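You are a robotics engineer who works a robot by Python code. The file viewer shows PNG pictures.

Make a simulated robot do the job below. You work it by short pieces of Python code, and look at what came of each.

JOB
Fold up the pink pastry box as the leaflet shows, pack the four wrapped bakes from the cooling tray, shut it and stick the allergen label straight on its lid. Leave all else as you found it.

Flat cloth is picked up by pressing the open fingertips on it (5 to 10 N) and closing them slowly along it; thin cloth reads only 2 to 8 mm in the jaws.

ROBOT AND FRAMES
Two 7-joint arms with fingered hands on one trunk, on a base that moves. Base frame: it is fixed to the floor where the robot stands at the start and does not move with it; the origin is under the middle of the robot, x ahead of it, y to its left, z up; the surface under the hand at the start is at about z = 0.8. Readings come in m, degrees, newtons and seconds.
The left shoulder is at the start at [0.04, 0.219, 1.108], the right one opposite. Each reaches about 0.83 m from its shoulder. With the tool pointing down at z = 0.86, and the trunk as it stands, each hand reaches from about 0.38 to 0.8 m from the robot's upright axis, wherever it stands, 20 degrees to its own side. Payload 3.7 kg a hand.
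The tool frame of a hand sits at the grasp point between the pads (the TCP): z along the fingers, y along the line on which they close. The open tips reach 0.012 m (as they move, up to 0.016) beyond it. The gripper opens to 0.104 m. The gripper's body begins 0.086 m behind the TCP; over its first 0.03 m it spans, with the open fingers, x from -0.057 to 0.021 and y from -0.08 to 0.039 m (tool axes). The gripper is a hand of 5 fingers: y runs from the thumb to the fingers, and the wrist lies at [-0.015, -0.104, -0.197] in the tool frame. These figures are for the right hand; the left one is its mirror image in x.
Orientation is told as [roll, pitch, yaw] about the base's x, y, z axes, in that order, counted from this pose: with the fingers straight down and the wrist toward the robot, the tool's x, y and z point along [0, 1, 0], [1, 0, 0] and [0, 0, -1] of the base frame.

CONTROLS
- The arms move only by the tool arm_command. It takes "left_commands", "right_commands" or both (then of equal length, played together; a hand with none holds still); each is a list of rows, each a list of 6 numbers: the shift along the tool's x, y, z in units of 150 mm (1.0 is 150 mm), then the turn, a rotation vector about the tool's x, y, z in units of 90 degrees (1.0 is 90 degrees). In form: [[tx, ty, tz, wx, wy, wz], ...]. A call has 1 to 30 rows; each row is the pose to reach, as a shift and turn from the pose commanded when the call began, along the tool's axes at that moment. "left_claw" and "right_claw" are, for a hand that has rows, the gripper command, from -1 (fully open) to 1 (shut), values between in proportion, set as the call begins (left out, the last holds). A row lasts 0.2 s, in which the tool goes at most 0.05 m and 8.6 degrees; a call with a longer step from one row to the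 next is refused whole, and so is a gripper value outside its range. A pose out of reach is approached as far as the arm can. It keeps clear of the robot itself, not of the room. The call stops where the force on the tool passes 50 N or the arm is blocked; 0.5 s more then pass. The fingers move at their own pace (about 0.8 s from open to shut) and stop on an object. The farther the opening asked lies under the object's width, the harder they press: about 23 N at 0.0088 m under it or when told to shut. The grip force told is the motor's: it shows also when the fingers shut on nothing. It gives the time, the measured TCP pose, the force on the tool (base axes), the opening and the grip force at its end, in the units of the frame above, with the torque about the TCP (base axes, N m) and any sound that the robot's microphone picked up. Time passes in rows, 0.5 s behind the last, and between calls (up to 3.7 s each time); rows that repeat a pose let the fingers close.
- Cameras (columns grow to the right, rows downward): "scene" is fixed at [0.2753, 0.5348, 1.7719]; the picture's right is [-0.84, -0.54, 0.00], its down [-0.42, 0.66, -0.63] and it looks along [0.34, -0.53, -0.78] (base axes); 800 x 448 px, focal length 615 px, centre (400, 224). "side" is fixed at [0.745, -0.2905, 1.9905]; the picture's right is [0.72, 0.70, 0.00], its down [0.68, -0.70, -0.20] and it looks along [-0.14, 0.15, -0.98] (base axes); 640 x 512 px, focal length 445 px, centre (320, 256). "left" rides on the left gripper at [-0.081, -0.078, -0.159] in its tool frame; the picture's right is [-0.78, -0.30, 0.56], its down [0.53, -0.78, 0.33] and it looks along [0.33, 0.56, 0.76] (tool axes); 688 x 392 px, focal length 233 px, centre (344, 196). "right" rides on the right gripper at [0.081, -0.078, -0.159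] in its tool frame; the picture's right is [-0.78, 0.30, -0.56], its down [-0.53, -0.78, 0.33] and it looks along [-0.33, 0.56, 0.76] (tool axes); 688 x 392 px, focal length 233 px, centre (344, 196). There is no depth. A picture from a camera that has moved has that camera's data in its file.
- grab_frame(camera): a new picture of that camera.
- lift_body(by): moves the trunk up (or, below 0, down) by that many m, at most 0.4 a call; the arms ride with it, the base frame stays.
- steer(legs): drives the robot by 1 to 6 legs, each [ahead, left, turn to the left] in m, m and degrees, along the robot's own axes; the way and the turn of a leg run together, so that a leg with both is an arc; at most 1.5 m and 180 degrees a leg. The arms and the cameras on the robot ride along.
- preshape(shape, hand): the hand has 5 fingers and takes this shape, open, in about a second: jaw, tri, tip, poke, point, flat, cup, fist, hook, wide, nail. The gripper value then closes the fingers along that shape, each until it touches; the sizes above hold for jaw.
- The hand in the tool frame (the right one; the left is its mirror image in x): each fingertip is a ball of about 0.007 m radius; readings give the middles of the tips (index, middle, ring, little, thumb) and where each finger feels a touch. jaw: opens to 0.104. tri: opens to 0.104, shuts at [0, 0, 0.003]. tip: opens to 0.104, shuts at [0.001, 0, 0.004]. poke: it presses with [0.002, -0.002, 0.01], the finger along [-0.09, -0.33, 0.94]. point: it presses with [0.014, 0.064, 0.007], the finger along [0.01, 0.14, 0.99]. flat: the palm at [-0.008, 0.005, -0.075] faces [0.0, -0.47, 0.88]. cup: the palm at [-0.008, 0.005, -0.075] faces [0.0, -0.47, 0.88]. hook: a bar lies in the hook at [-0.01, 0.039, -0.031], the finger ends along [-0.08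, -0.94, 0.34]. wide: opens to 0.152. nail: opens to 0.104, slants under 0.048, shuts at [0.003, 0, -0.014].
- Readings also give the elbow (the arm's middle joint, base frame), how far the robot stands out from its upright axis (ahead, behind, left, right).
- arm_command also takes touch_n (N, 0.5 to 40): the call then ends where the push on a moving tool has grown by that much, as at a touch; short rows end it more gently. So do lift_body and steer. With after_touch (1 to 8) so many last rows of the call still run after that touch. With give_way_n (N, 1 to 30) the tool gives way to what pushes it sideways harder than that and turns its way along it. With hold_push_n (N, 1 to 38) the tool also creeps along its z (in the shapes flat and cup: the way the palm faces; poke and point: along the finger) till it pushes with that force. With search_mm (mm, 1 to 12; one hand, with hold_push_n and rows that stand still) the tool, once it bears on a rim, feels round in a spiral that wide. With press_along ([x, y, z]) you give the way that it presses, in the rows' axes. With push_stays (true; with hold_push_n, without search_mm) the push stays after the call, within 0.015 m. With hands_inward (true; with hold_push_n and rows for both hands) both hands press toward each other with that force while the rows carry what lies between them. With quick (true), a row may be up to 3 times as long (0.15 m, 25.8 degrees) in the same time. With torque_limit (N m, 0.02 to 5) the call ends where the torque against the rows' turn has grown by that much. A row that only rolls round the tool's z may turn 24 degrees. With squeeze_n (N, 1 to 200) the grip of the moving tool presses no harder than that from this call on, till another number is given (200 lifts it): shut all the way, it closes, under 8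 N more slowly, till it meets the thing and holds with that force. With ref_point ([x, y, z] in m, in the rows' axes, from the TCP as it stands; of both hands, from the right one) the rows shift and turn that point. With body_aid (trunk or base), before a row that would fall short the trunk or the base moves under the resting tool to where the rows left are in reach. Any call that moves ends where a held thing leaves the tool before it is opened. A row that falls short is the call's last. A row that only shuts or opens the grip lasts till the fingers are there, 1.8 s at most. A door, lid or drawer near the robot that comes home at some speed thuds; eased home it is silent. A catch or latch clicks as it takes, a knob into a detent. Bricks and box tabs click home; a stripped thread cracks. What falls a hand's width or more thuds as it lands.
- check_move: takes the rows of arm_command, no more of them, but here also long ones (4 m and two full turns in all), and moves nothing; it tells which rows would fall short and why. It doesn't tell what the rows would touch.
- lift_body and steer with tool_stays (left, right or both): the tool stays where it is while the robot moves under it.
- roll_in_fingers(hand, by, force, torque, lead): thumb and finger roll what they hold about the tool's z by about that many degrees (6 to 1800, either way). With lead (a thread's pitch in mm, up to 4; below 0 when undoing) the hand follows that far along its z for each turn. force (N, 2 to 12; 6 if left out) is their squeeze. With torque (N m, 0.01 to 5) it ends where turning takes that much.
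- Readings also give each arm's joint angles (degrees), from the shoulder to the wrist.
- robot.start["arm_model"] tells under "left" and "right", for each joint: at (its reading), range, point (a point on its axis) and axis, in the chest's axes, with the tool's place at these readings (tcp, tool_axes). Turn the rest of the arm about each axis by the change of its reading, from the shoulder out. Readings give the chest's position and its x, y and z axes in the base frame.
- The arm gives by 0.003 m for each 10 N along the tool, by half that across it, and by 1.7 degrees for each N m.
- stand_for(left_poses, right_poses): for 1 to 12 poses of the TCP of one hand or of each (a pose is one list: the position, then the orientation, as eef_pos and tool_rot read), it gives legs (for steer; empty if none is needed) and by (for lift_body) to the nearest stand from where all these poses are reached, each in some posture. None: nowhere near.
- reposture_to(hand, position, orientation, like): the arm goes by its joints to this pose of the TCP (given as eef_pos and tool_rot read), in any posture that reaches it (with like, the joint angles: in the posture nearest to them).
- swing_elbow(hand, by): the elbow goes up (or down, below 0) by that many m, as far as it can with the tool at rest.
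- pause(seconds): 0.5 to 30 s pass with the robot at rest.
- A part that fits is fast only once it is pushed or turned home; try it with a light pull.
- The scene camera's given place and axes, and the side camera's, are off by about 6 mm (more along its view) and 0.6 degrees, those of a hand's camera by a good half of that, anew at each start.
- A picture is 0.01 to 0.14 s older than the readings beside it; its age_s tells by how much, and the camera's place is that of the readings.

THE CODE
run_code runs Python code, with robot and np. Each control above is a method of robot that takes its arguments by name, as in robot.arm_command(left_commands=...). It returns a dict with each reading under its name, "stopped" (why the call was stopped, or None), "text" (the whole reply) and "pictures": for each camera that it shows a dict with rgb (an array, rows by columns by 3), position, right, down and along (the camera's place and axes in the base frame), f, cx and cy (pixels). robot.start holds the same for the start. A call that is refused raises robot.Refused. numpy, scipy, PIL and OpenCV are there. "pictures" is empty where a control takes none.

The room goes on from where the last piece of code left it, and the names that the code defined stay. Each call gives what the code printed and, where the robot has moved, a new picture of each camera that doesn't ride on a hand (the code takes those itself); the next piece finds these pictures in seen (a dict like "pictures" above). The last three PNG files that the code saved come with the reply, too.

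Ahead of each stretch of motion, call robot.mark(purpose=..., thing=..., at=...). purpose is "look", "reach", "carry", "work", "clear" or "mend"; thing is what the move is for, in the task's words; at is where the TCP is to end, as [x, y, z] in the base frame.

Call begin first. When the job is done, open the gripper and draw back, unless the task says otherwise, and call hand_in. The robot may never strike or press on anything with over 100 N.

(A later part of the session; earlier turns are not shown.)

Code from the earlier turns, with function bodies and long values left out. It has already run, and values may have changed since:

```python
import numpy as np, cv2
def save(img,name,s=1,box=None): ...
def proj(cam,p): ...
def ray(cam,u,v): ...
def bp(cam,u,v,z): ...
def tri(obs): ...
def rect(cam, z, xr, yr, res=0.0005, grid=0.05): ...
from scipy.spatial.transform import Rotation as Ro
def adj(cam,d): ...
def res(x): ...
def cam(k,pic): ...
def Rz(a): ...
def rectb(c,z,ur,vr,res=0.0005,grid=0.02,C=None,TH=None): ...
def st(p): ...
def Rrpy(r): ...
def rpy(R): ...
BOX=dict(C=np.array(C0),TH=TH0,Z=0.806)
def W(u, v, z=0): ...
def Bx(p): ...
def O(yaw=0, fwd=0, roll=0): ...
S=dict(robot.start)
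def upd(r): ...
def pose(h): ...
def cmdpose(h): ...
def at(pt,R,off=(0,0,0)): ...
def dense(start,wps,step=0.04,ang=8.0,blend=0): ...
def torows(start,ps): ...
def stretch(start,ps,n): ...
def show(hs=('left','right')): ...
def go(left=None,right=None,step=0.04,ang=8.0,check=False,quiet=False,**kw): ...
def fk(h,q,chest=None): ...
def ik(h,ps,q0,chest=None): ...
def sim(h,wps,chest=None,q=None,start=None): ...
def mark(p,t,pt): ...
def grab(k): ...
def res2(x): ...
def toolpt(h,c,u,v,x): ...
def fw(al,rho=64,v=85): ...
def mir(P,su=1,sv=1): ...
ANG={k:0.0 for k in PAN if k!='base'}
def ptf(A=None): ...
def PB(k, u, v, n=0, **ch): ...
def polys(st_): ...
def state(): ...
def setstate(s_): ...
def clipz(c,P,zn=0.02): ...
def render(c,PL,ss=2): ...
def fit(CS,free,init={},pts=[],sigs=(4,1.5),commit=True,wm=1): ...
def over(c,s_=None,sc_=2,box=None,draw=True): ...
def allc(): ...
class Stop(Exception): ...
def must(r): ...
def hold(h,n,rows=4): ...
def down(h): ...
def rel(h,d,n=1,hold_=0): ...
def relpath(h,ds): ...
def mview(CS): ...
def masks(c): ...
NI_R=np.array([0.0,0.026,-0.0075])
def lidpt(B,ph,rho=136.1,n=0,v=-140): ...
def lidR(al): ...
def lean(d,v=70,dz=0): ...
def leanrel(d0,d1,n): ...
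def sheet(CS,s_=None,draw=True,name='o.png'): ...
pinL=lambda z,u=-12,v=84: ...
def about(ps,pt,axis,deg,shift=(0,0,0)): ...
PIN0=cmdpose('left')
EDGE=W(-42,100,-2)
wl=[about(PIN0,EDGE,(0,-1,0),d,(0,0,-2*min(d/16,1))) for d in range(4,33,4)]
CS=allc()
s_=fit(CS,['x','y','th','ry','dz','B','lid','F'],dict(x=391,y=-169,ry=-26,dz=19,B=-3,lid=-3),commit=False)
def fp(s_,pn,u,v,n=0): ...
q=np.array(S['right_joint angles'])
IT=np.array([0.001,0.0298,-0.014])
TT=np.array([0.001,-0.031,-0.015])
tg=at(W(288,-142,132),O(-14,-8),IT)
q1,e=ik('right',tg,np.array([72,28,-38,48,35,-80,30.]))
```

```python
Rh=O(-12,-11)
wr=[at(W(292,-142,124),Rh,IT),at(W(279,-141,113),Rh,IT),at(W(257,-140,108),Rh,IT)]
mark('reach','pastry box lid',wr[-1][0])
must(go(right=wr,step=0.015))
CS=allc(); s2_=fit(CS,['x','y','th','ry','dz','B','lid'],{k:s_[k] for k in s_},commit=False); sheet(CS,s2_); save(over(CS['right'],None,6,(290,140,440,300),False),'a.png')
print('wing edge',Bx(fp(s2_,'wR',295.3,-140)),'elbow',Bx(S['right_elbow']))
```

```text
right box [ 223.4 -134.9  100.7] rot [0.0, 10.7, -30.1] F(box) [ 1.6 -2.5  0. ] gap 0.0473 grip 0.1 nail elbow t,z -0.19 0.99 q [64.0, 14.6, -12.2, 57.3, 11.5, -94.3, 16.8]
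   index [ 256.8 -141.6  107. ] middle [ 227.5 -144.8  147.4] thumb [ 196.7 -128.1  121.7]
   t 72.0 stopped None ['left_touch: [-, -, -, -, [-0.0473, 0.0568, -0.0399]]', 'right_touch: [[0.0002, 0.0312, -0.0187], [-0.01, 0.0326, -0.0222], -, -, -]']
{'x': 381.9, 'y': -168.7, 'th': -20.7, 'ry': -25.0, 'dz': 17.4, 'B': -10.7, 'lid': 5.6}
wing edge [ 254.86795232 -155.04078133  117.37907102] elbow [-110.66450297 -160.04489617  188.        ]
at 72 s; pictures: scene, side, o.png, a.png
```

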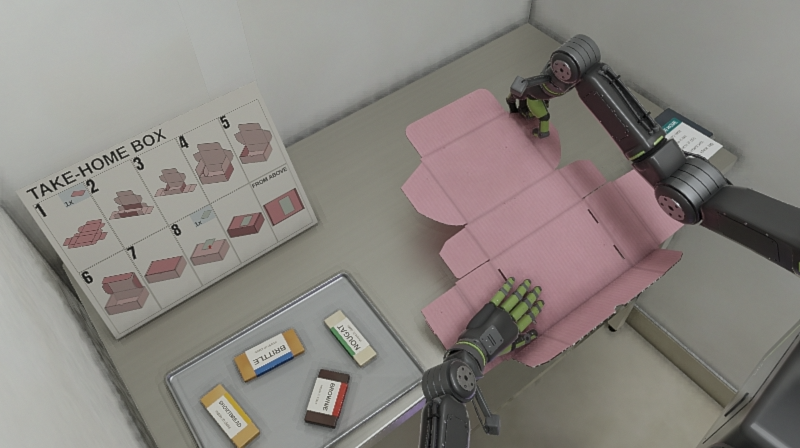

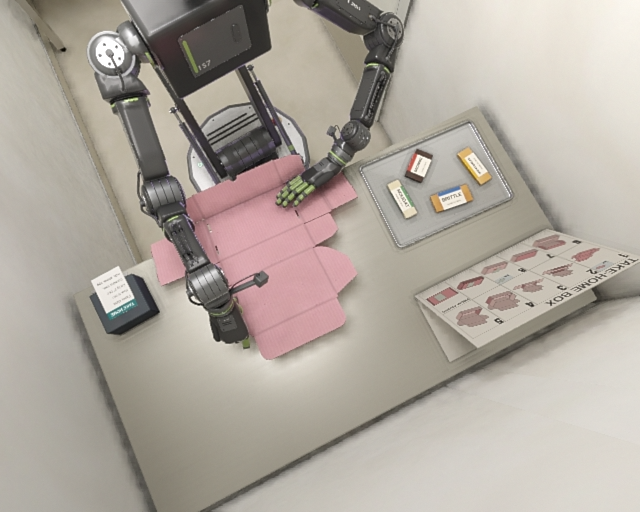

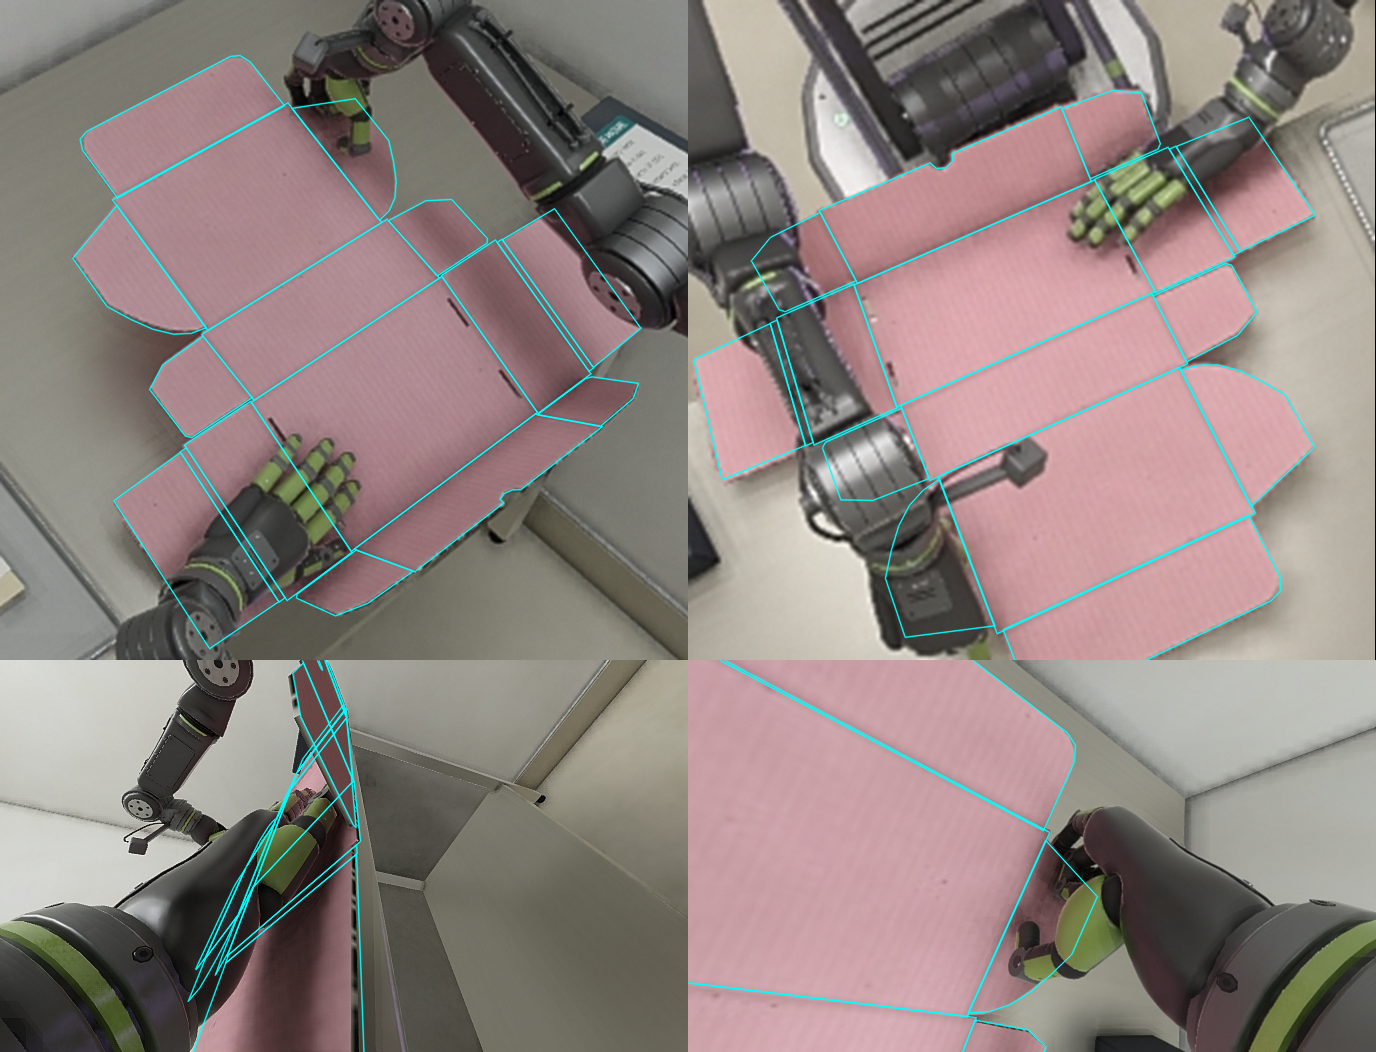

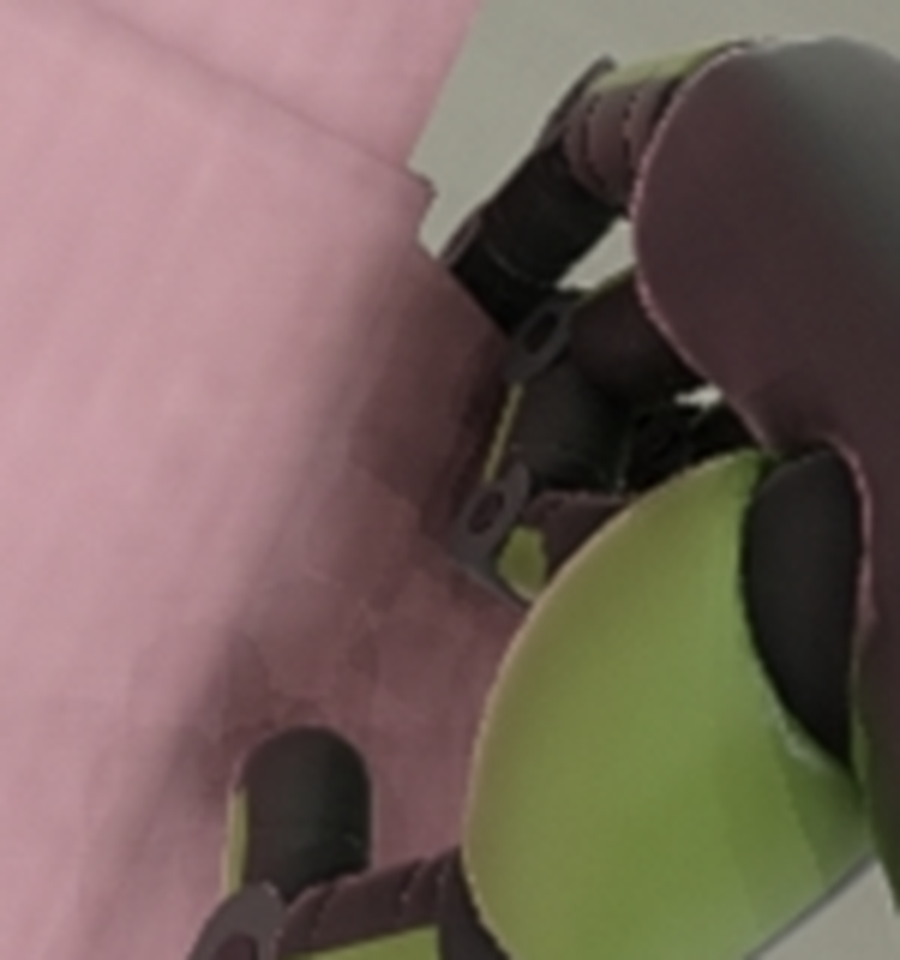

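```python
def toolz(h,c,u,v,z):
    p,R=pose(h); o=R.T@(c['position']-p); d=R.T@ray(c,u,v); return o+d*(z-o[2])/d[2]
for px in((425,238),(450,272),(480,305),(510,338)): print(np.round(toolz('right',CS['right'],290+px[0]/6-0.5,140+px[1]/6-0.5,-0.0215)*1000,1))
print(S['right_fingertips'])
s2_=fit(CS,['x','y','th','ry','dz','B','lid','wR'],{**s2_,'B':-5,'lid':0,'wR':0},commit=False)
p,R=pose('right')
for pt in((305,-112),(300,-126),(295.3,-140),(290,-155)): print(pt,np.round(R.T@(fp(s2_,'wR',*pt)-p)*1000,1))
show(['left'])
```

```text
[ 10.9  42.5 -21.5]
[  5.6  40.2 -21.5]
[ -0.5  38.5 -21.5]
[ -6.6  36.8 -21.5]
[[0.0005, 0.0323, -0.0125], [-0.0088, -0.0026, -0.047], [-0.0254, -0.0066, -0.056], [-0.037, -0.008, -0.0628], [0.001, -0.0309, -0.0155]]
{'x': 381.9, 'y': -168.8, 'th': -20.7, 'ry': -24.9, 'dz': 17.1, 'B': -8.4, 'lid': 2.8, 'wR': -5.6}
(305, -112) [ 16.   34.9 -27.7]
(300, -126) [  1.6  33.6 -24.4]
(295.3, -140) [-12.8  32.5 -21.3]
(290, -155) [-28.3  31.1 -17.9]
left box [ -1.6 173.7 -31.8] rot [36.9, -19.5, -119.3] F(box) [-3.   1.   3.7] gap 0.0 grip 0.1 flat elbow t,z 0.508 0.926 q [40.3, 43.6, -64.4, 101.5, 102.2, -29.3, -91.9]
   index [-43.   94.8  11.9] middle [-24.2  84.1  25. ] thumb [-72.1 138.8  -1.3]
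   t 72.0 stopped None ['left_touch: [-, -, -, -, [-0.0473, 0.0568, -0.0399]]', 'right_touch: [[0.0002, 0.0312, -0.0187], [-0.01, 0.0326, -0.0222], -, -, -]']
at 72 s; pictures: none, as the robot has not moved
```

```python
BOX.update(C=np.array([0.3853,-0.1700]),TH=np.radians(-20.7)); ANG.update(F=65,B=0,lid=0,wR=0)
def hookpt(B,ph,tau=0,uf=290,v=-131,n=-9):
    P_=PB('lid',uf,v,n,B=B,lid=ph); t=np.radians(tau); d=P_-[-35,0,-2]
    return W(-35+d[0]*np.cos(t)-d[2]*np.sin(t),P_[1],-2+d[0]*np.sin(t)+d[2]*np.cos(t))
p,R=cmdpose('right'); cur=p+R@IT; print('cur',Bx(cur),'model',Bx(hookpt(-6,0,25)))
off=cur-hookpt(-6,0,25)
L0=cmdpose('left'); thp=L0[0]+L0[1]@np.array(S['left_fingertips'][4])
L1=about(L0,thp,(0,-1,0),-12); EDGE=W(-35,100,-2)
wl=[about(L0,thp,(0,-1,0),-6),L1]; wr=[(p,R)]*2
for t in np.linspace(0,1,9)[1:]:
    wl.append(about(L1,EDGE,(0,-1,0),-24*t,(0,0,-1.0*t)))
    wr.append(at(hookpt(-6+28*t,16*t,25*(1-t))+off*(1-t),O(-9.4+19*t,-11+3*t),IT))
print('left tips at end',[np.round(Bx(wl[-1][0]+wl[-1][1]@np.array(t))) for t in S['left_fingertips']])
st2=[at(hookpt(B,ph,0,v=-133),O(y,pt),IT) for B,ph,y,pt in((32,20,16,-7),(45,24,22,-5),(58,28,26,-3),(71,32,28,-2),(85,36,30,-2))]
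sim('right',wr[-1:]+st2)
mark('work','fold up the back wall with the lid',wr[-1][0])
r=go(left=wl,right=wr,step=0.03)
CS=allc(); s_=fit(CS,['x','y','th','ry','dz','B','lid','wR'],dict(B=22,lid=16),commit=False); sheet(CS,s_); save(over(CS['right'],None,6,(290,140,440,300),False),'a.png')
```

```text
cur [ 272.28507009 -125.43491773  108.8673409 ] model [ 269.90838404 -131.          108.17631082]
left tips at end [array([-31.,  94.,   2.]), array([-8., 84.,  1.]), array([14., 94.,  1.]), array([ 34., 122.,   2.]), array([-64., 137.,  10.])]
right [ 60.  19. -10.  62.  22. -92.  -2.] err 0.0 elbow [ 0.22 -0.31  0.97] t -0.22
right [ 59.  22.  -8.  72.  27. -99.  -6.] err 0.0 elbow [ 0.21 -0.32  0.97] t -0.23
right [  56.   24.   -5.   84.   33. -108.   -8.] err 0.0 elbow [ 0.2  -0.34  0.96] t -0.25
right [  52.   31.   -4.   98.   44. -112.   -3.] err 0.0 elbow [ 0.17 -0.36  0.96] t -0.28
right [  47.   40.   -5.  111.   57. -112.    6.] err 0.0 elbow [ 0.13 -0.39  0.96] t -0.32
right [  39.   45.    0.  123.   66. -112.   12.] err 0.0 elbow [ 0.08 -0.41  0.95] t -0.35
left box [-26.2 173.8 -51.1] rot [-0.3, -22.5, -105.9] F(box) [-0.7 -0.4 10.4] gap 0.0 grip 0.0 flat elbow t,z 0.487 0.937 q [48.5, 37.7, -68.4, 87.9, 113.9, -49.9, -71.6]
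   index [-31.8  94.2   7.3] middle [-8.4 85.   8.6] thumb [-62.9 136.5  14.6]
right box [ 232.  -137.9   93.9] rot [-0.1, 8.1, -10.7] F(box) [ 0.9 -0.7 -1.2] gap 0.0451 grip 0.0 nail elbow t,z -0.214 0.9732 q [59.6, 18.9, -9.7, 62.8, 22.2, -92.0, -2.5]
   index [ 262.1 -131.2  103.1] middle [ 235.9 -145.7  139.1] thumb [ 203.9 -141.8  113.6]
   t 74.5 stopped None ['left_touch: [[-0.0118, 0.0933, -0.0174], [0.0101, 0.1046, -0.0148], [0.0325, 0.0953, -0.0195], -, -]', 'right_touch: [[0.0026, 0.0255, -0.0182], [-0.0101, 0.0248, -0.0231], -, -, -]']
{'x': 382.8, 'y': -168.2, 'th': -21.7, 'ry': -1.7, 'dz': 0.7, 'B': 17.8, 'lid': 16.6, 'wR': -0.6}
at 75 s; pictures: scene, side, o.png, a.png
```

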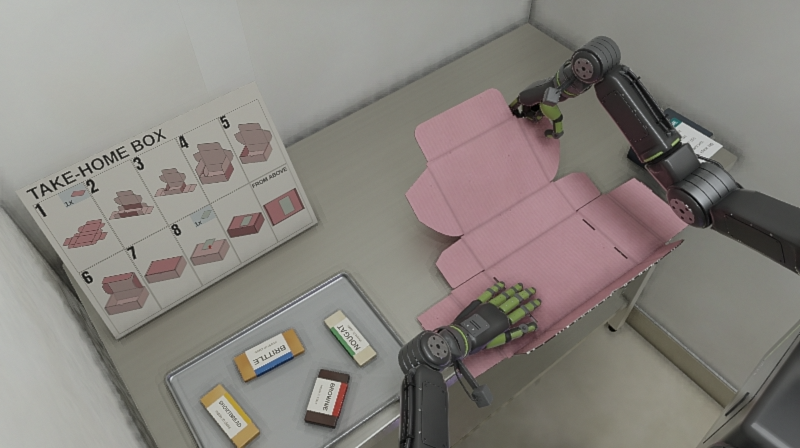

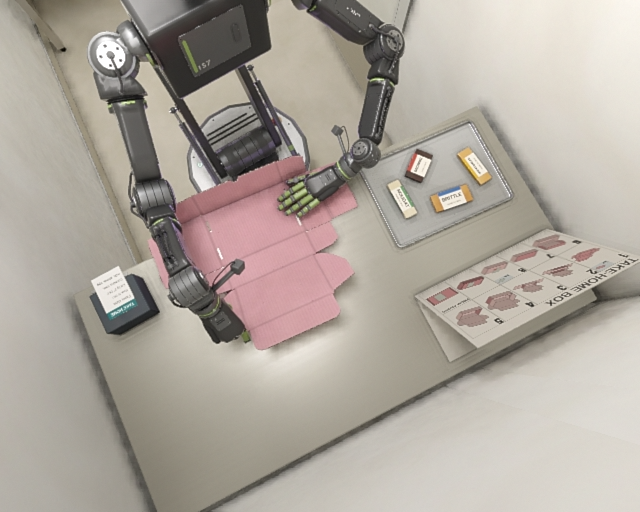

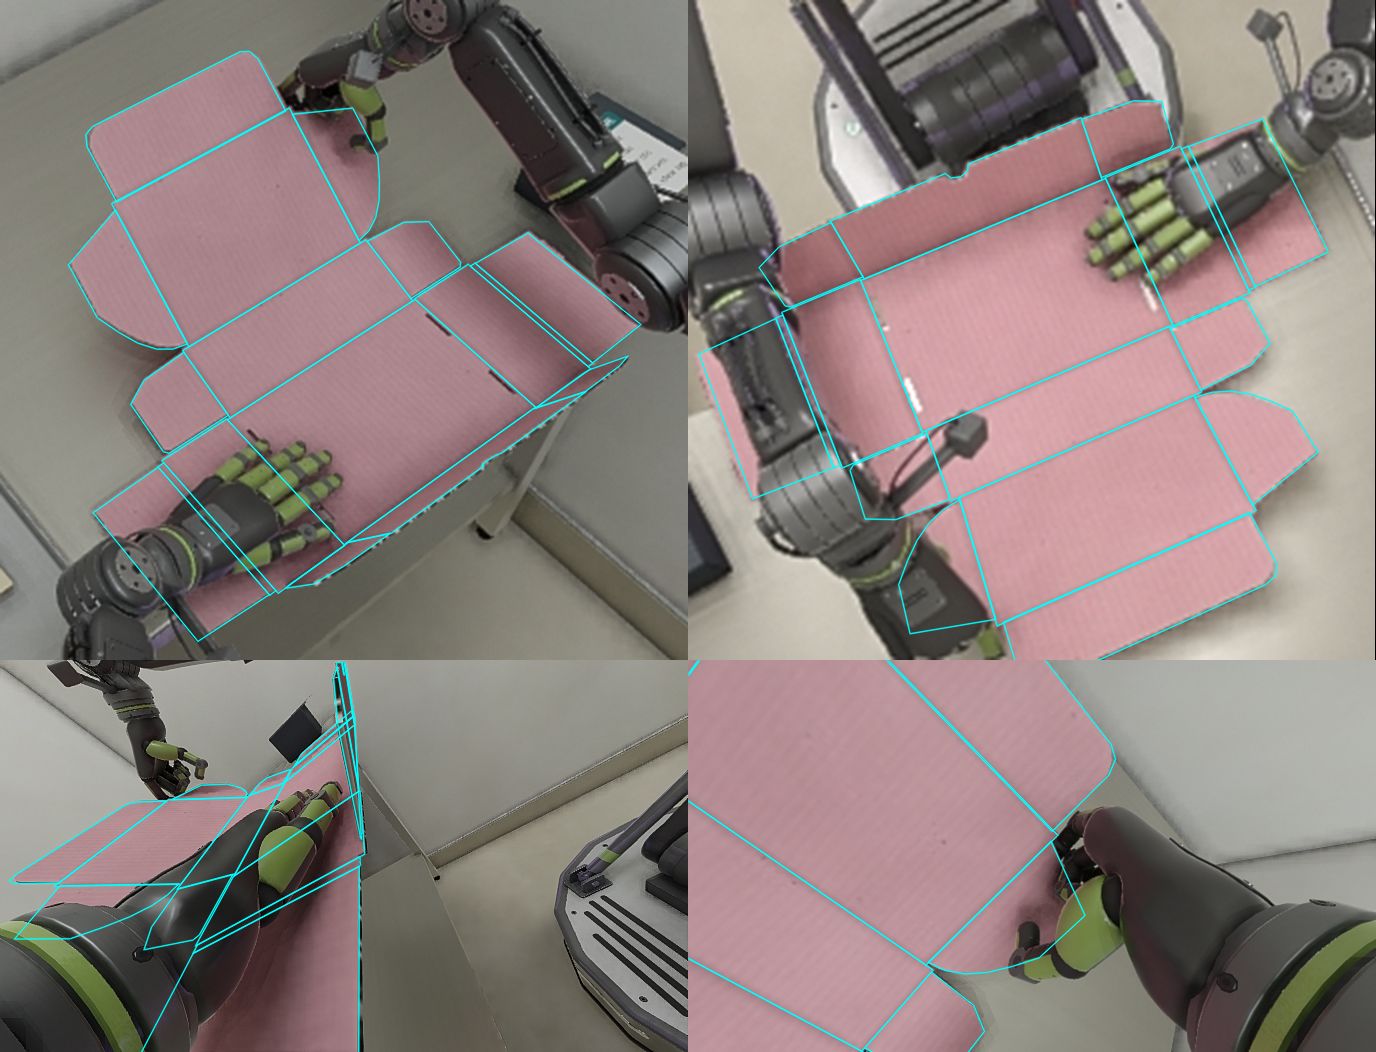

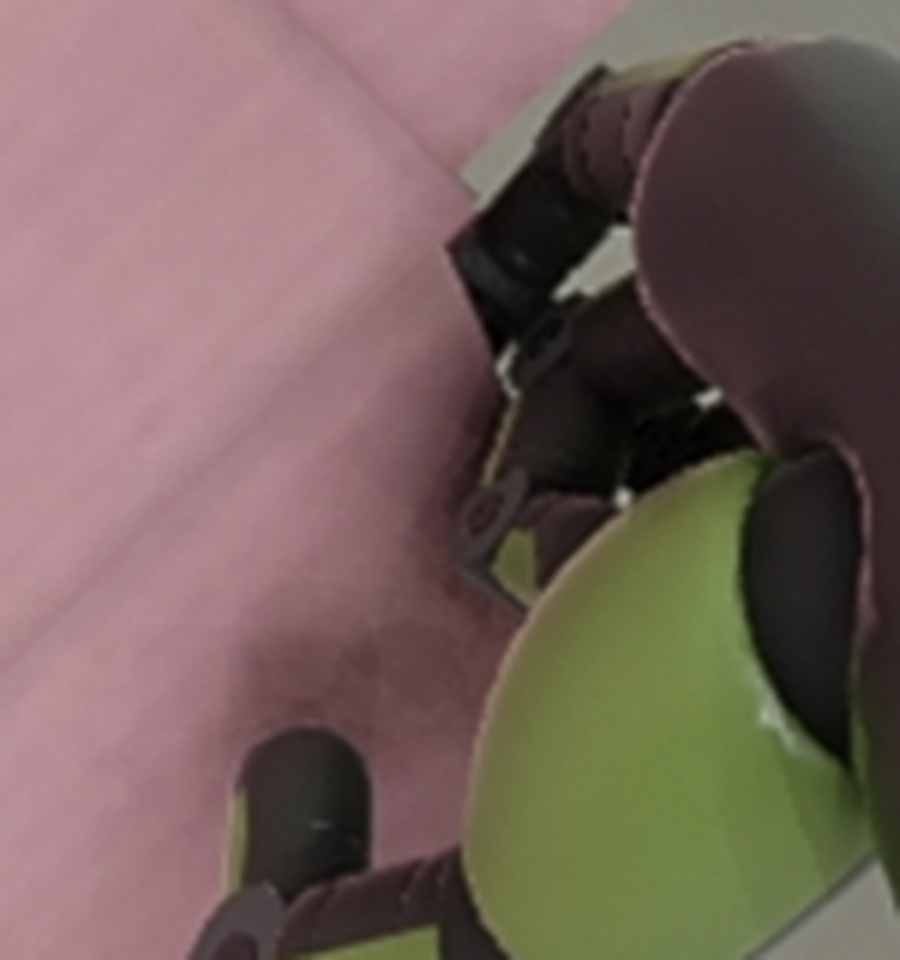

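```python
mark('work','hold down the pastry box floor',pose('left')[0])
PINR_L=wl[-1][1]
hold('left',26,5)
s_=fit(allc(),['x','y','th','B','lid','wR'],dict(x=383,y=-168.3,th=-21.7,B=19,lid=16))
p,R=cmdpose('right'); cur=p+R@IT
Ti=np.linalg.inv(ptf()['lid']); fl=(Ti@[*Bx(cur),1])[:3]; print('index in lid coords',fl)
uf=float(np.clip(fl[0],288,292))
st2=[at(hookpt(B,ph,0,uf=uf-1,v=vv),O(y,pt),IT) for B,ph,y,pt,vv in((26,19,14,-7,-130),(34,21.5,17,-5,-131),(43,24,20,-3,-132),(52,27,23,-1,-133),(61,29.5,26,1,-134),(70,32,28,2,-135),(78,34,30,2,-135),(86,36,30,2,-135))]
mark('work','fold up the back wall with the lid',st2[-1][0])
r=go(right=st2+st2[-1:],step=0.022)
CS=allc(); s_=fit(CS,['x','y','th','B','lid','wR'],dict(B=86,lid=36),commit=False); sheet(CS,s_)
```

```text
left box [-25.5 172.7 -59.5] rot [0.0, -24.4, -106.0] F(box) [-2.1  0.5 22.3] gap 0.0 grip 0.1 flat elbow t,z 0.481 0.9337 q [46.3, 36.7, -66.9, 85.4, 115.8, -50.3, -75.7]
   index [-31.4  94.    5.5] middle [-7.5 84.2  7.2] thumb [-63.8 138.1   7.6]
   t 76.1 stopped None ['left_touch: [[-0.0121, 0.0964, -0.0234], [0.0105, 0.1068, -0.019], [0.0336, 0.0991, -0.0233], [0.0551, 0.0753, -0.0335], [-0.0399, 0.054, -0.0425]]', 'right_touch: [[0.0021, 0.0258, -0.0185], -, -, -, -]']
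{'x': 383.1, 'y': -169.8, 'th': -21.3, 'B': 21.1, 'lid': 15.8, 'wR': -0.2}
index in lid coords [ 291.81679664 -127.59860423   -9.72754174]
right box [  -3.  -151.2  182.3] rot [0.2, -2.0, 8.9] F(box) [0.3 0.3 0.6] gap 0.0459 grip 0.0 nail elbow t,z -0.398 0.9711 q [33.3, 56.7, -1.0, 126.8, 71.7, -97.8, 16.8]
   index [  22.  -134.3  198.1] middle [  -3.2 -161.1  228.9] thumb [ -30.6 -166.1  196.7]
   t 80.8 stopped None ['left_touch: [[-0.0124, 0.094, -0.0216], [0.01, 0.1058, -0.0163], [0.0322, 0.0959, -0.0205], -, [-0.0414, 0.0534, -0.0397]]', 'right_touch: [[0.0042, 0.0267, -0.0064], -, -, -, -]']
{'x': 381.7, 'y': -170.1, 'th': -21.9, 'B': 96.5, 'lid': 18.6, 'wR': 2.6}
at 81 s; pictures: scene, side, o.png
```

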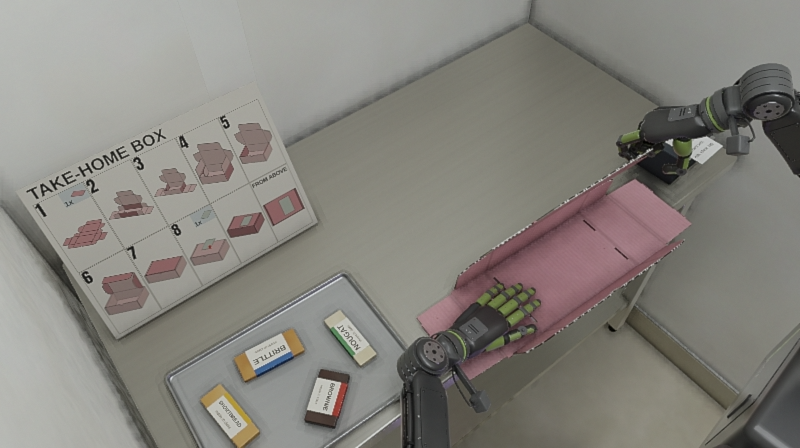

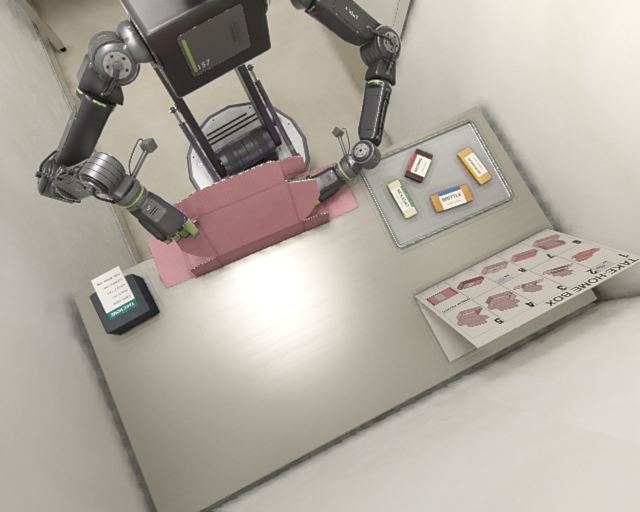

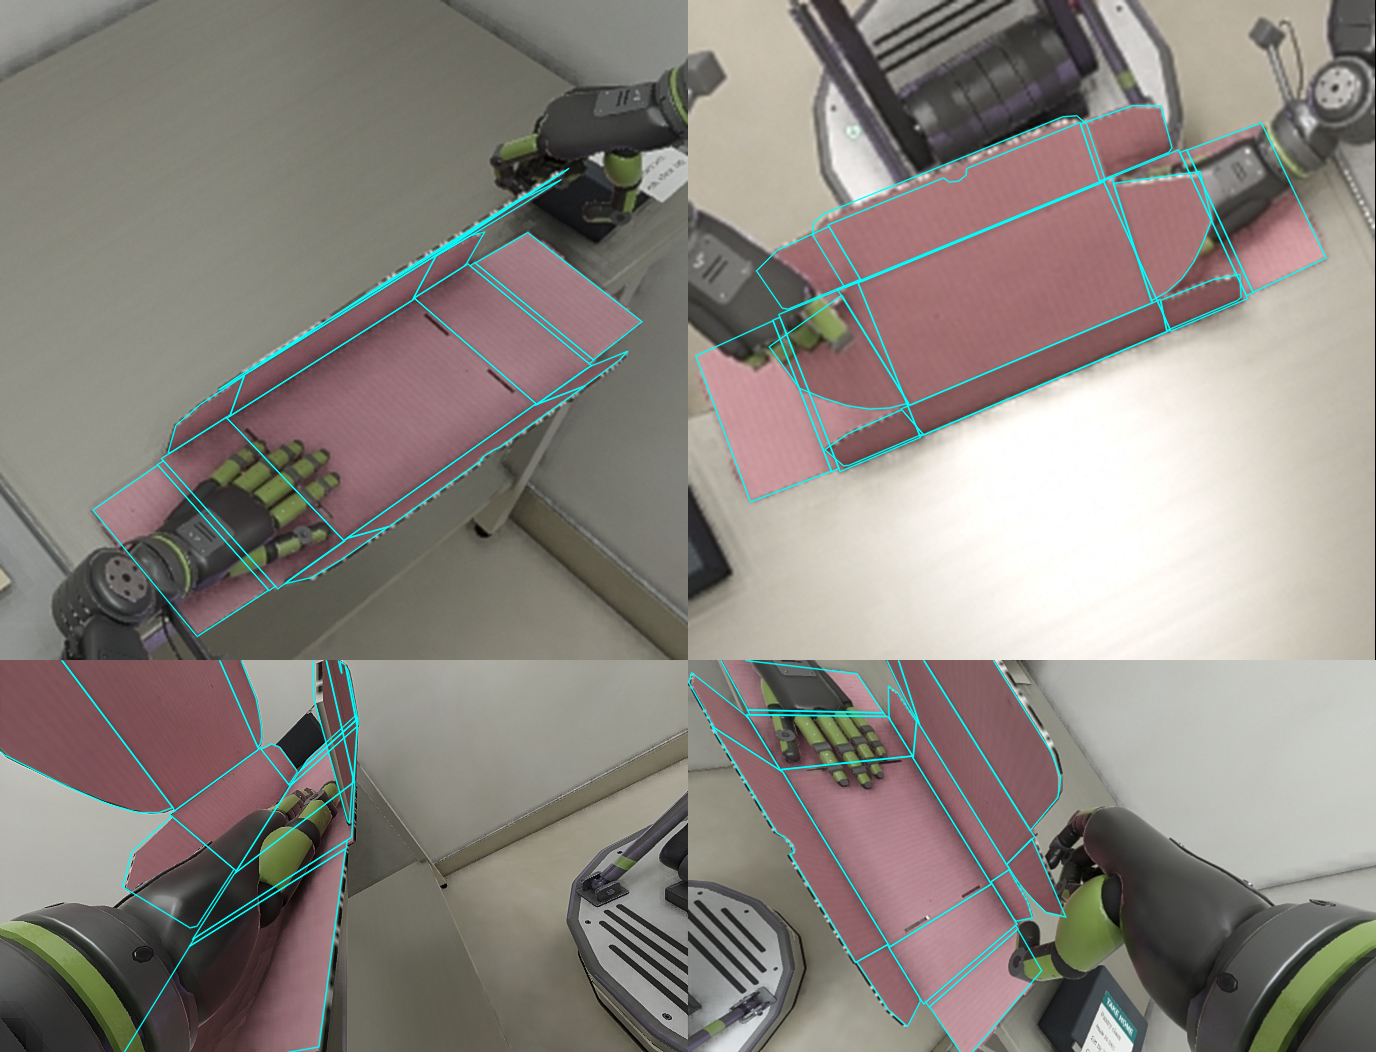

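```python
setstate(s_)
p,R=cmdpose('right'); fl=(np.linalg.inv(ptf()['lid'])@[*Bx(p+R@IT),1])[:3]; print('index in lid coords',fl)
st3=[at(hookpt(B,ph,0,uf=uf_,v=-136,n=-9),O(y,pt),IT) for B,ph,y,pt,uf_ in((103,20,35,-1,287),(110,21,40,-5,285),(117,22.5,45,-9,284),(123,24,50,-13,283),(128,25,53,-16,282),(131,25.5,55,-18,282))]
sim('right',st3[-1:])
mark('work','fold up the back wall with the lid',st3[-1][0])
r=go(right=st3+st3[-1:]*2,step=0.025); print(S.get('right_mean force'))
CS=allc(); s_=fit(CS,['x','y','th','B','lid','wR'],dict(B=131,lid=25),commit=False); sheet(CS,s_)
```

```text
index in lid coords [ 284.89377527 -134.48748459   -9.56667217]
right [  21.   61.   -1.  133.   84. -105.    1.] err 0.0 elbow [-0.01 -0.44  0.97] t -0.42
right box [-100.4 -163.6  114.3] rot [-0.3, 17.9, 32.7] F(box) [-0.1 -0.3  0.8] gap 0.0459 grip 0.1 nail elbow t,z -0.431 1.0035 q [23.6, 68.0, -7.0, 133.9, 86.0, -97.7, 2.7]
   index [ -82.7 -134.9  118.9] middle [ -87.5 -159.3  160. ] thumb [-115.6 -183.1  138.5]
   t 83.4 stopped None ['left_touch: [[-0.0117, 0.0933, -0.0201], [0.0113, 0.1031, -0.015], [0.0334, 0.0955, -0.0197], -, -]', 'right_touch: [[0.005, 0.0269, -0.0059], -, -, -, -]']
[0.69, -0.55, 0.93]
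{'x': 382.3, 'y': -169.8, 'th': -21.1, 'B': 132.0, 'lid': 22.4, 'wR': 8.7}
at 83 s; pictures: scene, side, o.png
```

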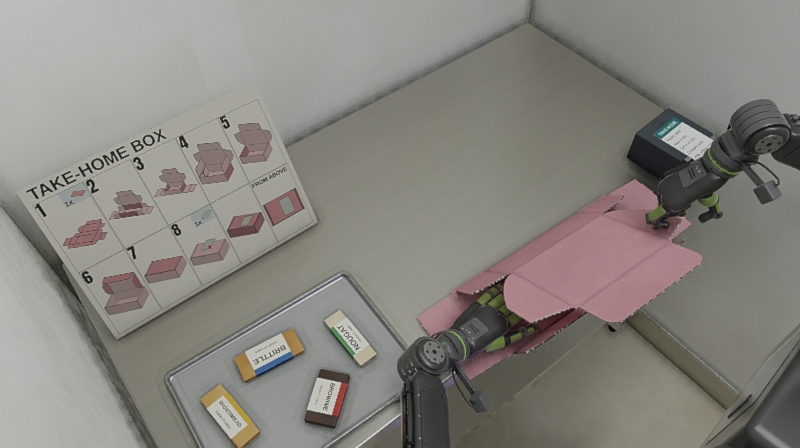

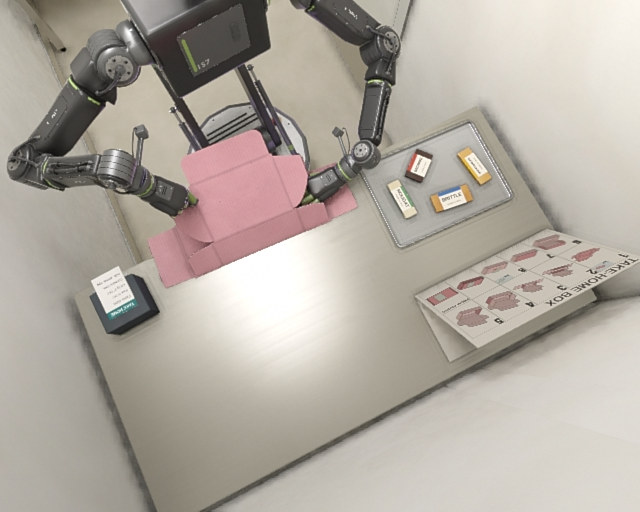

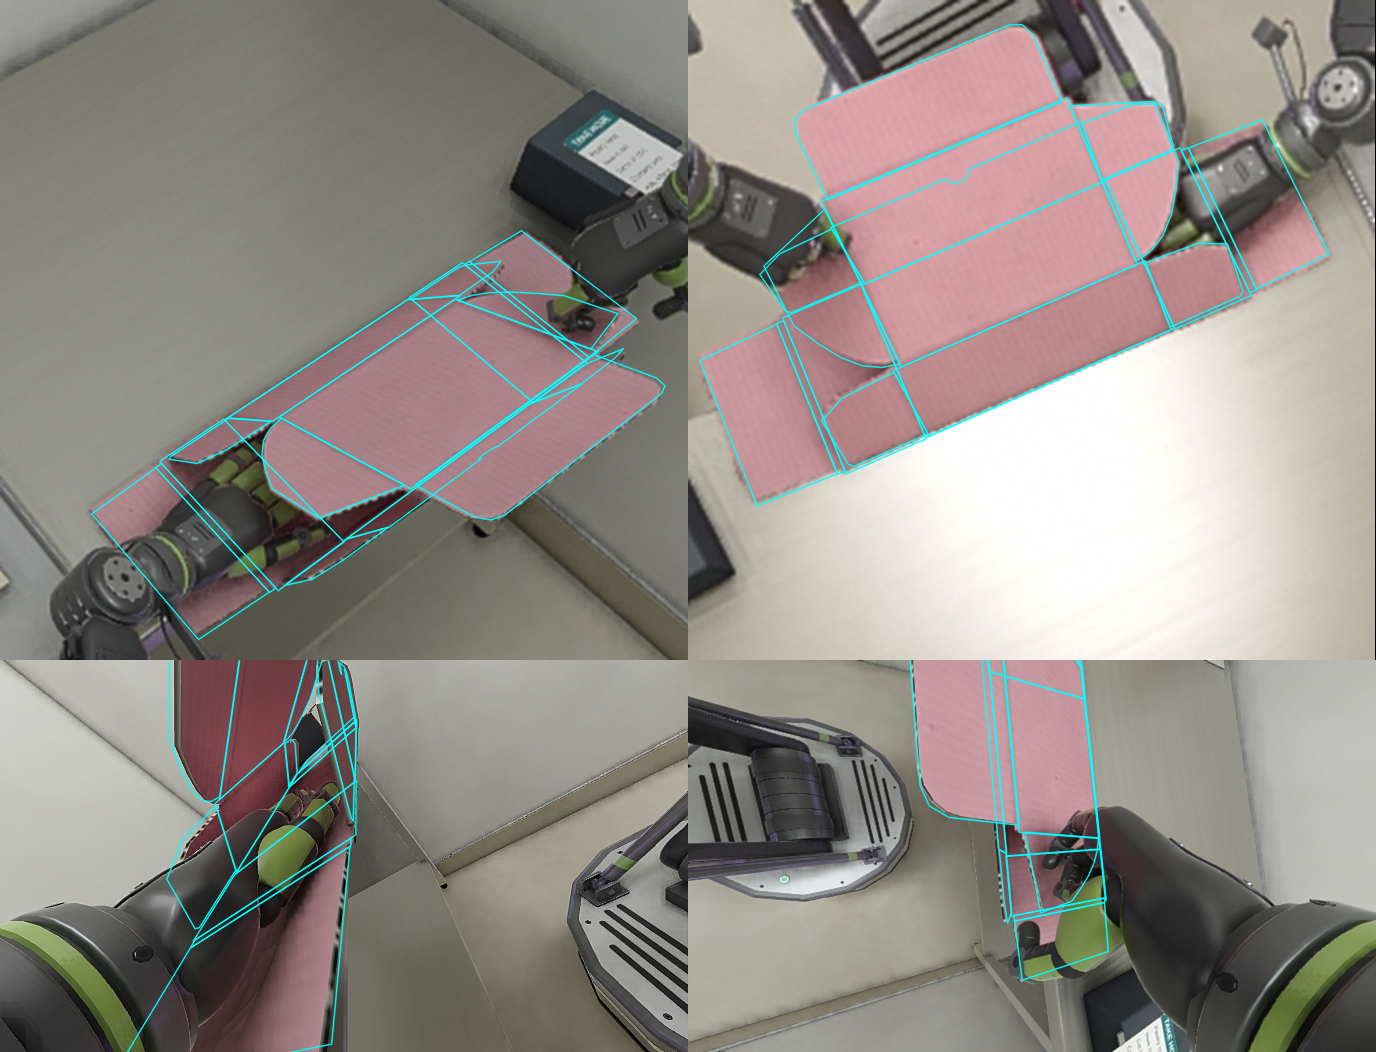

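```python
setstate(s_)
bk=[at(hookpt(B,ph,0,uf=uf_,v=vv,n=-9),O(y,pt),IT) for B,ph,y,pt,uf_,vv in((124,19,56,-15,282,-136),(116,15,60,-11,283,-136),(108,12,65,-7,283,-136),(100,8,71,-3,283,-136),(94,5,77,0,283,-137),(88,3,83,2,283,-138),(82,1,88,4,283,-142),(75,0,90,6,280,-152))]
sim('right',bk[-1:])
mark('clear','pastry box lid',bk[-1][0])
r=go(right=bk,step=0.03)
CS=allc(); s_=fit(CS,['x','y','th','B','lid','wR','F'],dict(B=88,lid=2,wR=0),commit=False); sheet(CS,s_)
```

```text
right [  71.   38.  -24.   50.   86. -110.  -72.] err 0.0 elbow [ 0.18 -0.39  1.04] t -0.31
right box [ 139.6 -178.2  172.4] rot [0.3, -6.3, 69.3] F(box) [-0.3  0.1  0.3] gap 0.0457 grip 0.1 nail elbow t,z -0.322 1.0479 q [72.6, 41.4, -31.7, 51.4, 93.1, -107.1, -71.8]
   index [ 137.4 -149.4  190.4] middle [ 148.2 -186.9  218.5] thumb [ 138.9 -210.6  184.4]
   t 86.8 stopped None ['left_touch: [[-0.012, 0.0952, -0.0211], [0.0112, 0.1043, -0.0156], [0.0331, 0.0958, -0.0203], -, [-0.0406, 0.053, -0.0407]]']
{'x': 382.0, 'y': -170.3, 'th': -21.9, 'B': 94.0, 'lid': 8.3, 'wR': 3.0, 'F': 64.2}
at 87 s; pictures: scene, side, o.png
```

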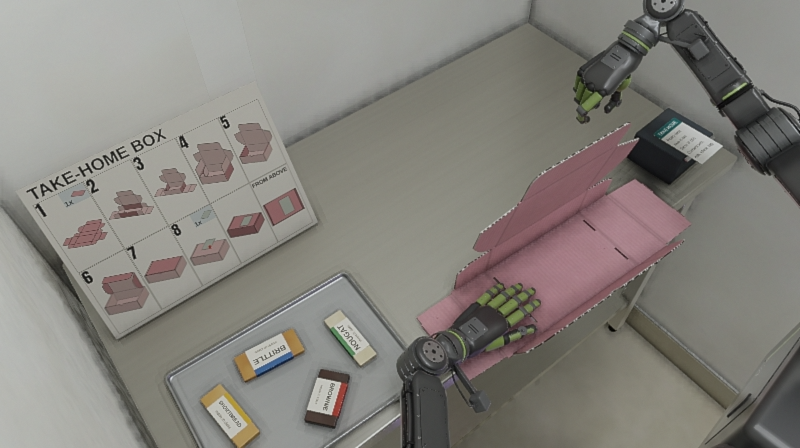

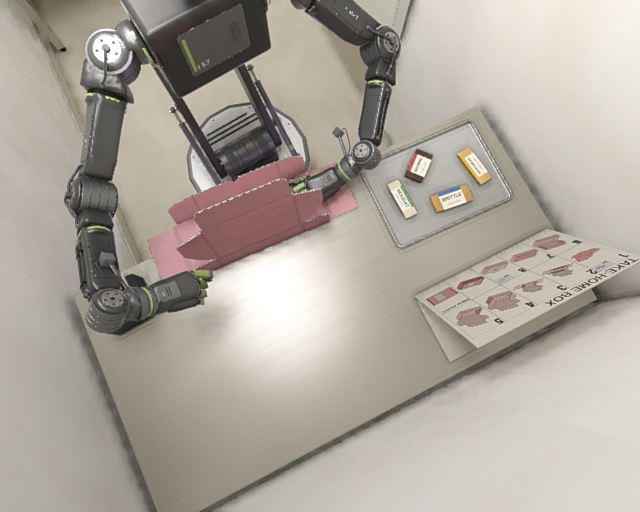

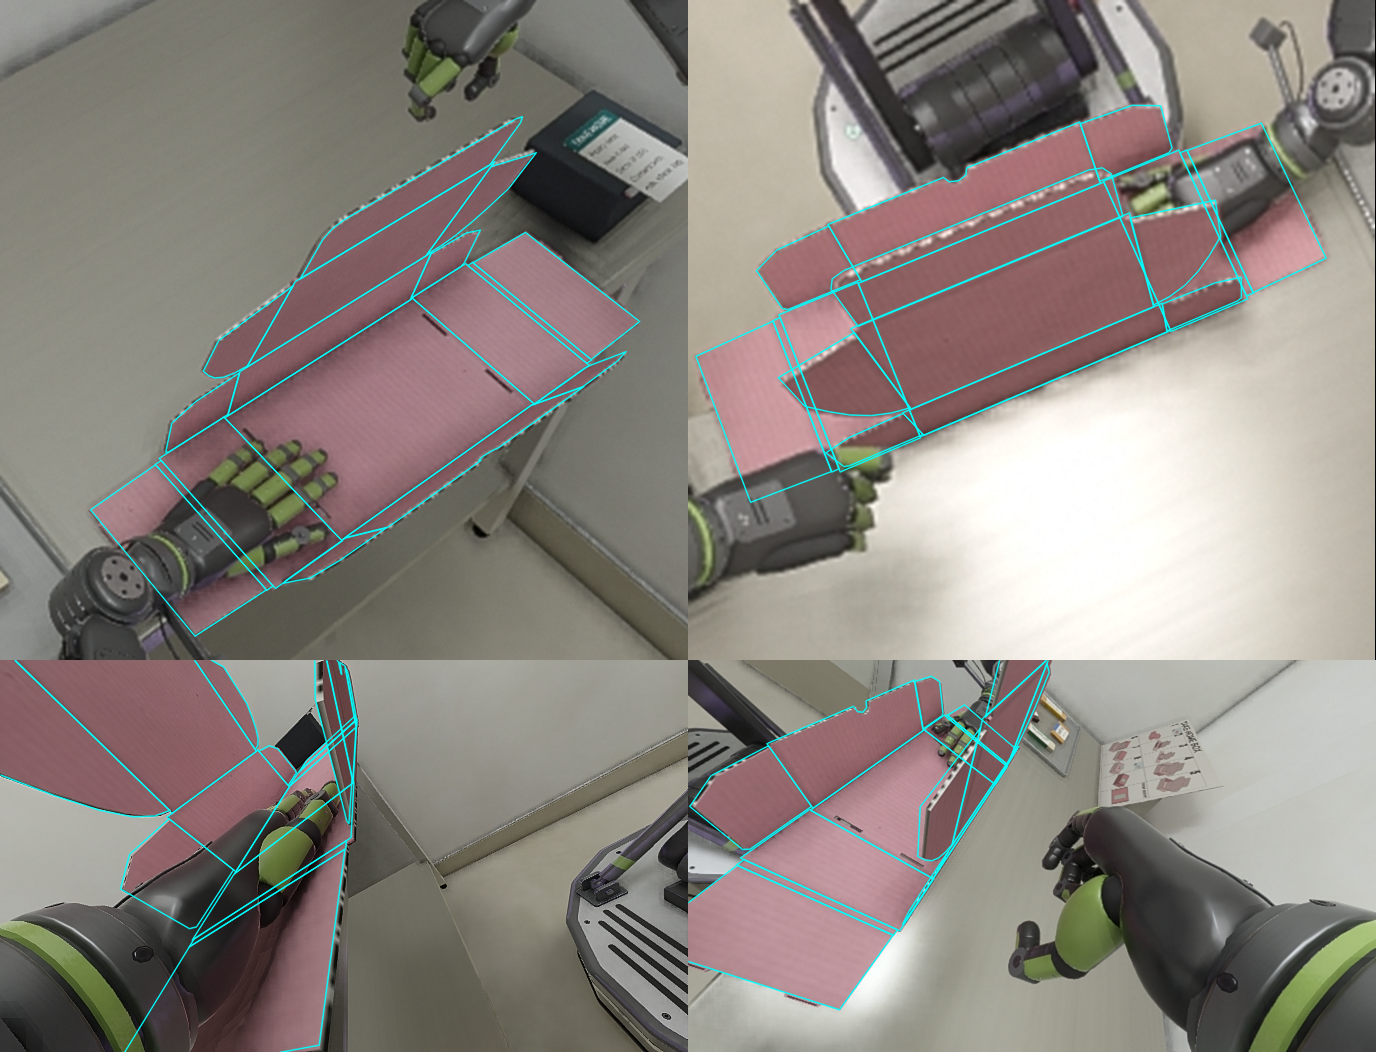

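```python
setstate({**s_,'th':-21.6,'wR':0})
IO=np.array([0.0,0.038,0.004])
def earpt(e,th_,wall,h=35,r=58,n=-8.5):
    su=1 if e[1]=='B' else -1; sv=1 if e[2]=='L' else -1
    return W(*PB(e,su*(79+h),sv*(120+r),n,**{e:th_,e[1]:wall}))
def eBR(th_): return at(earpt('eBR',th_,np.interp(th_,[0,30,60,90,130],[94,92,88,85,82])),O(88-0.95*max(th_,0),4,12),IO)
app=[at(W(135,-178,130),O(90,5,6),IO),at(W(108,-180,50),O(89,4,12),IO),eBR(-8)]
arc=[eBR(t) for t in(4,16,28,40,52,64,76,88,100,110,120,127)]
sim('right',app+arc[3::4])
mark('reach','right back ear of the box',app[-1][0])
must(go(right=app,right_claw=-0.2)); print(S['right_fingertips'])
IO=np.array(S['right_fingertips'][0])
CS=allc(); sheet(CS)
```

```text
right [  74.   41.  -35.   38.   90. -110.  -81.] err 0.0 elbow [ 0.17 -0.4   1.06] t -0.32
right [  63.   42.  -35.   41.   92. -107.  -81.] err 0.0 elbow [ 0.15 -0.4   1.01] t -0.32
right [  57.   45.  -33.   50.   94. -104.  -77.] err 0.0 elbow [ 0.13 -0.41  1.  ] t -0.34
right [ 15.  69. -13.  98. 101. -65. -31.] err 0.0 elbow [-0.04 -0.45  1.  ] t -0.43
right [ -2.  60.  -2. 134.  43. -70.  49.] err 0.0 elbow [-0.07 -0.42  0.95] t -0.42
right [  29.   40.  -39.  134.   11. -112.   89.] err 0.0 elbow [ 0.07 -0.37  0.9 ] t -0.33
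right box [  94.8 -216.1   37.5] rot [11.6, -3.6, 66.3] F(box) [0.3 0.2 1. ] gap 0.0623 grip 0.1 nail elbow t,z -0.342 0.9973 q [56.1, 45.4, -32.5, 51.5, 94.5, -103.8, -76.0]
   index [  96.4 -178.    42.4] middle [ 112.1 -223.1   81.4] thumb [  93.7 -255.5   38.9]
   t 88.5 stopped None ['left_touch: [[-0.0125, 0.0946, -0.0203], [0.0107, 0.1054, -0.0161], [0.0328, 0.0962, -0.0196], -, -]']
[[0.0003, 0.0384, -0.0025], [-0.0083, -0.0036, -0.0468], [-0.0254, -0.0066, -0.056], [-0.037, -0.008, -0.0628], [0.0004, -0.0392, -0.0039]]
at 89 s; pictures: scene, side, o.png
```

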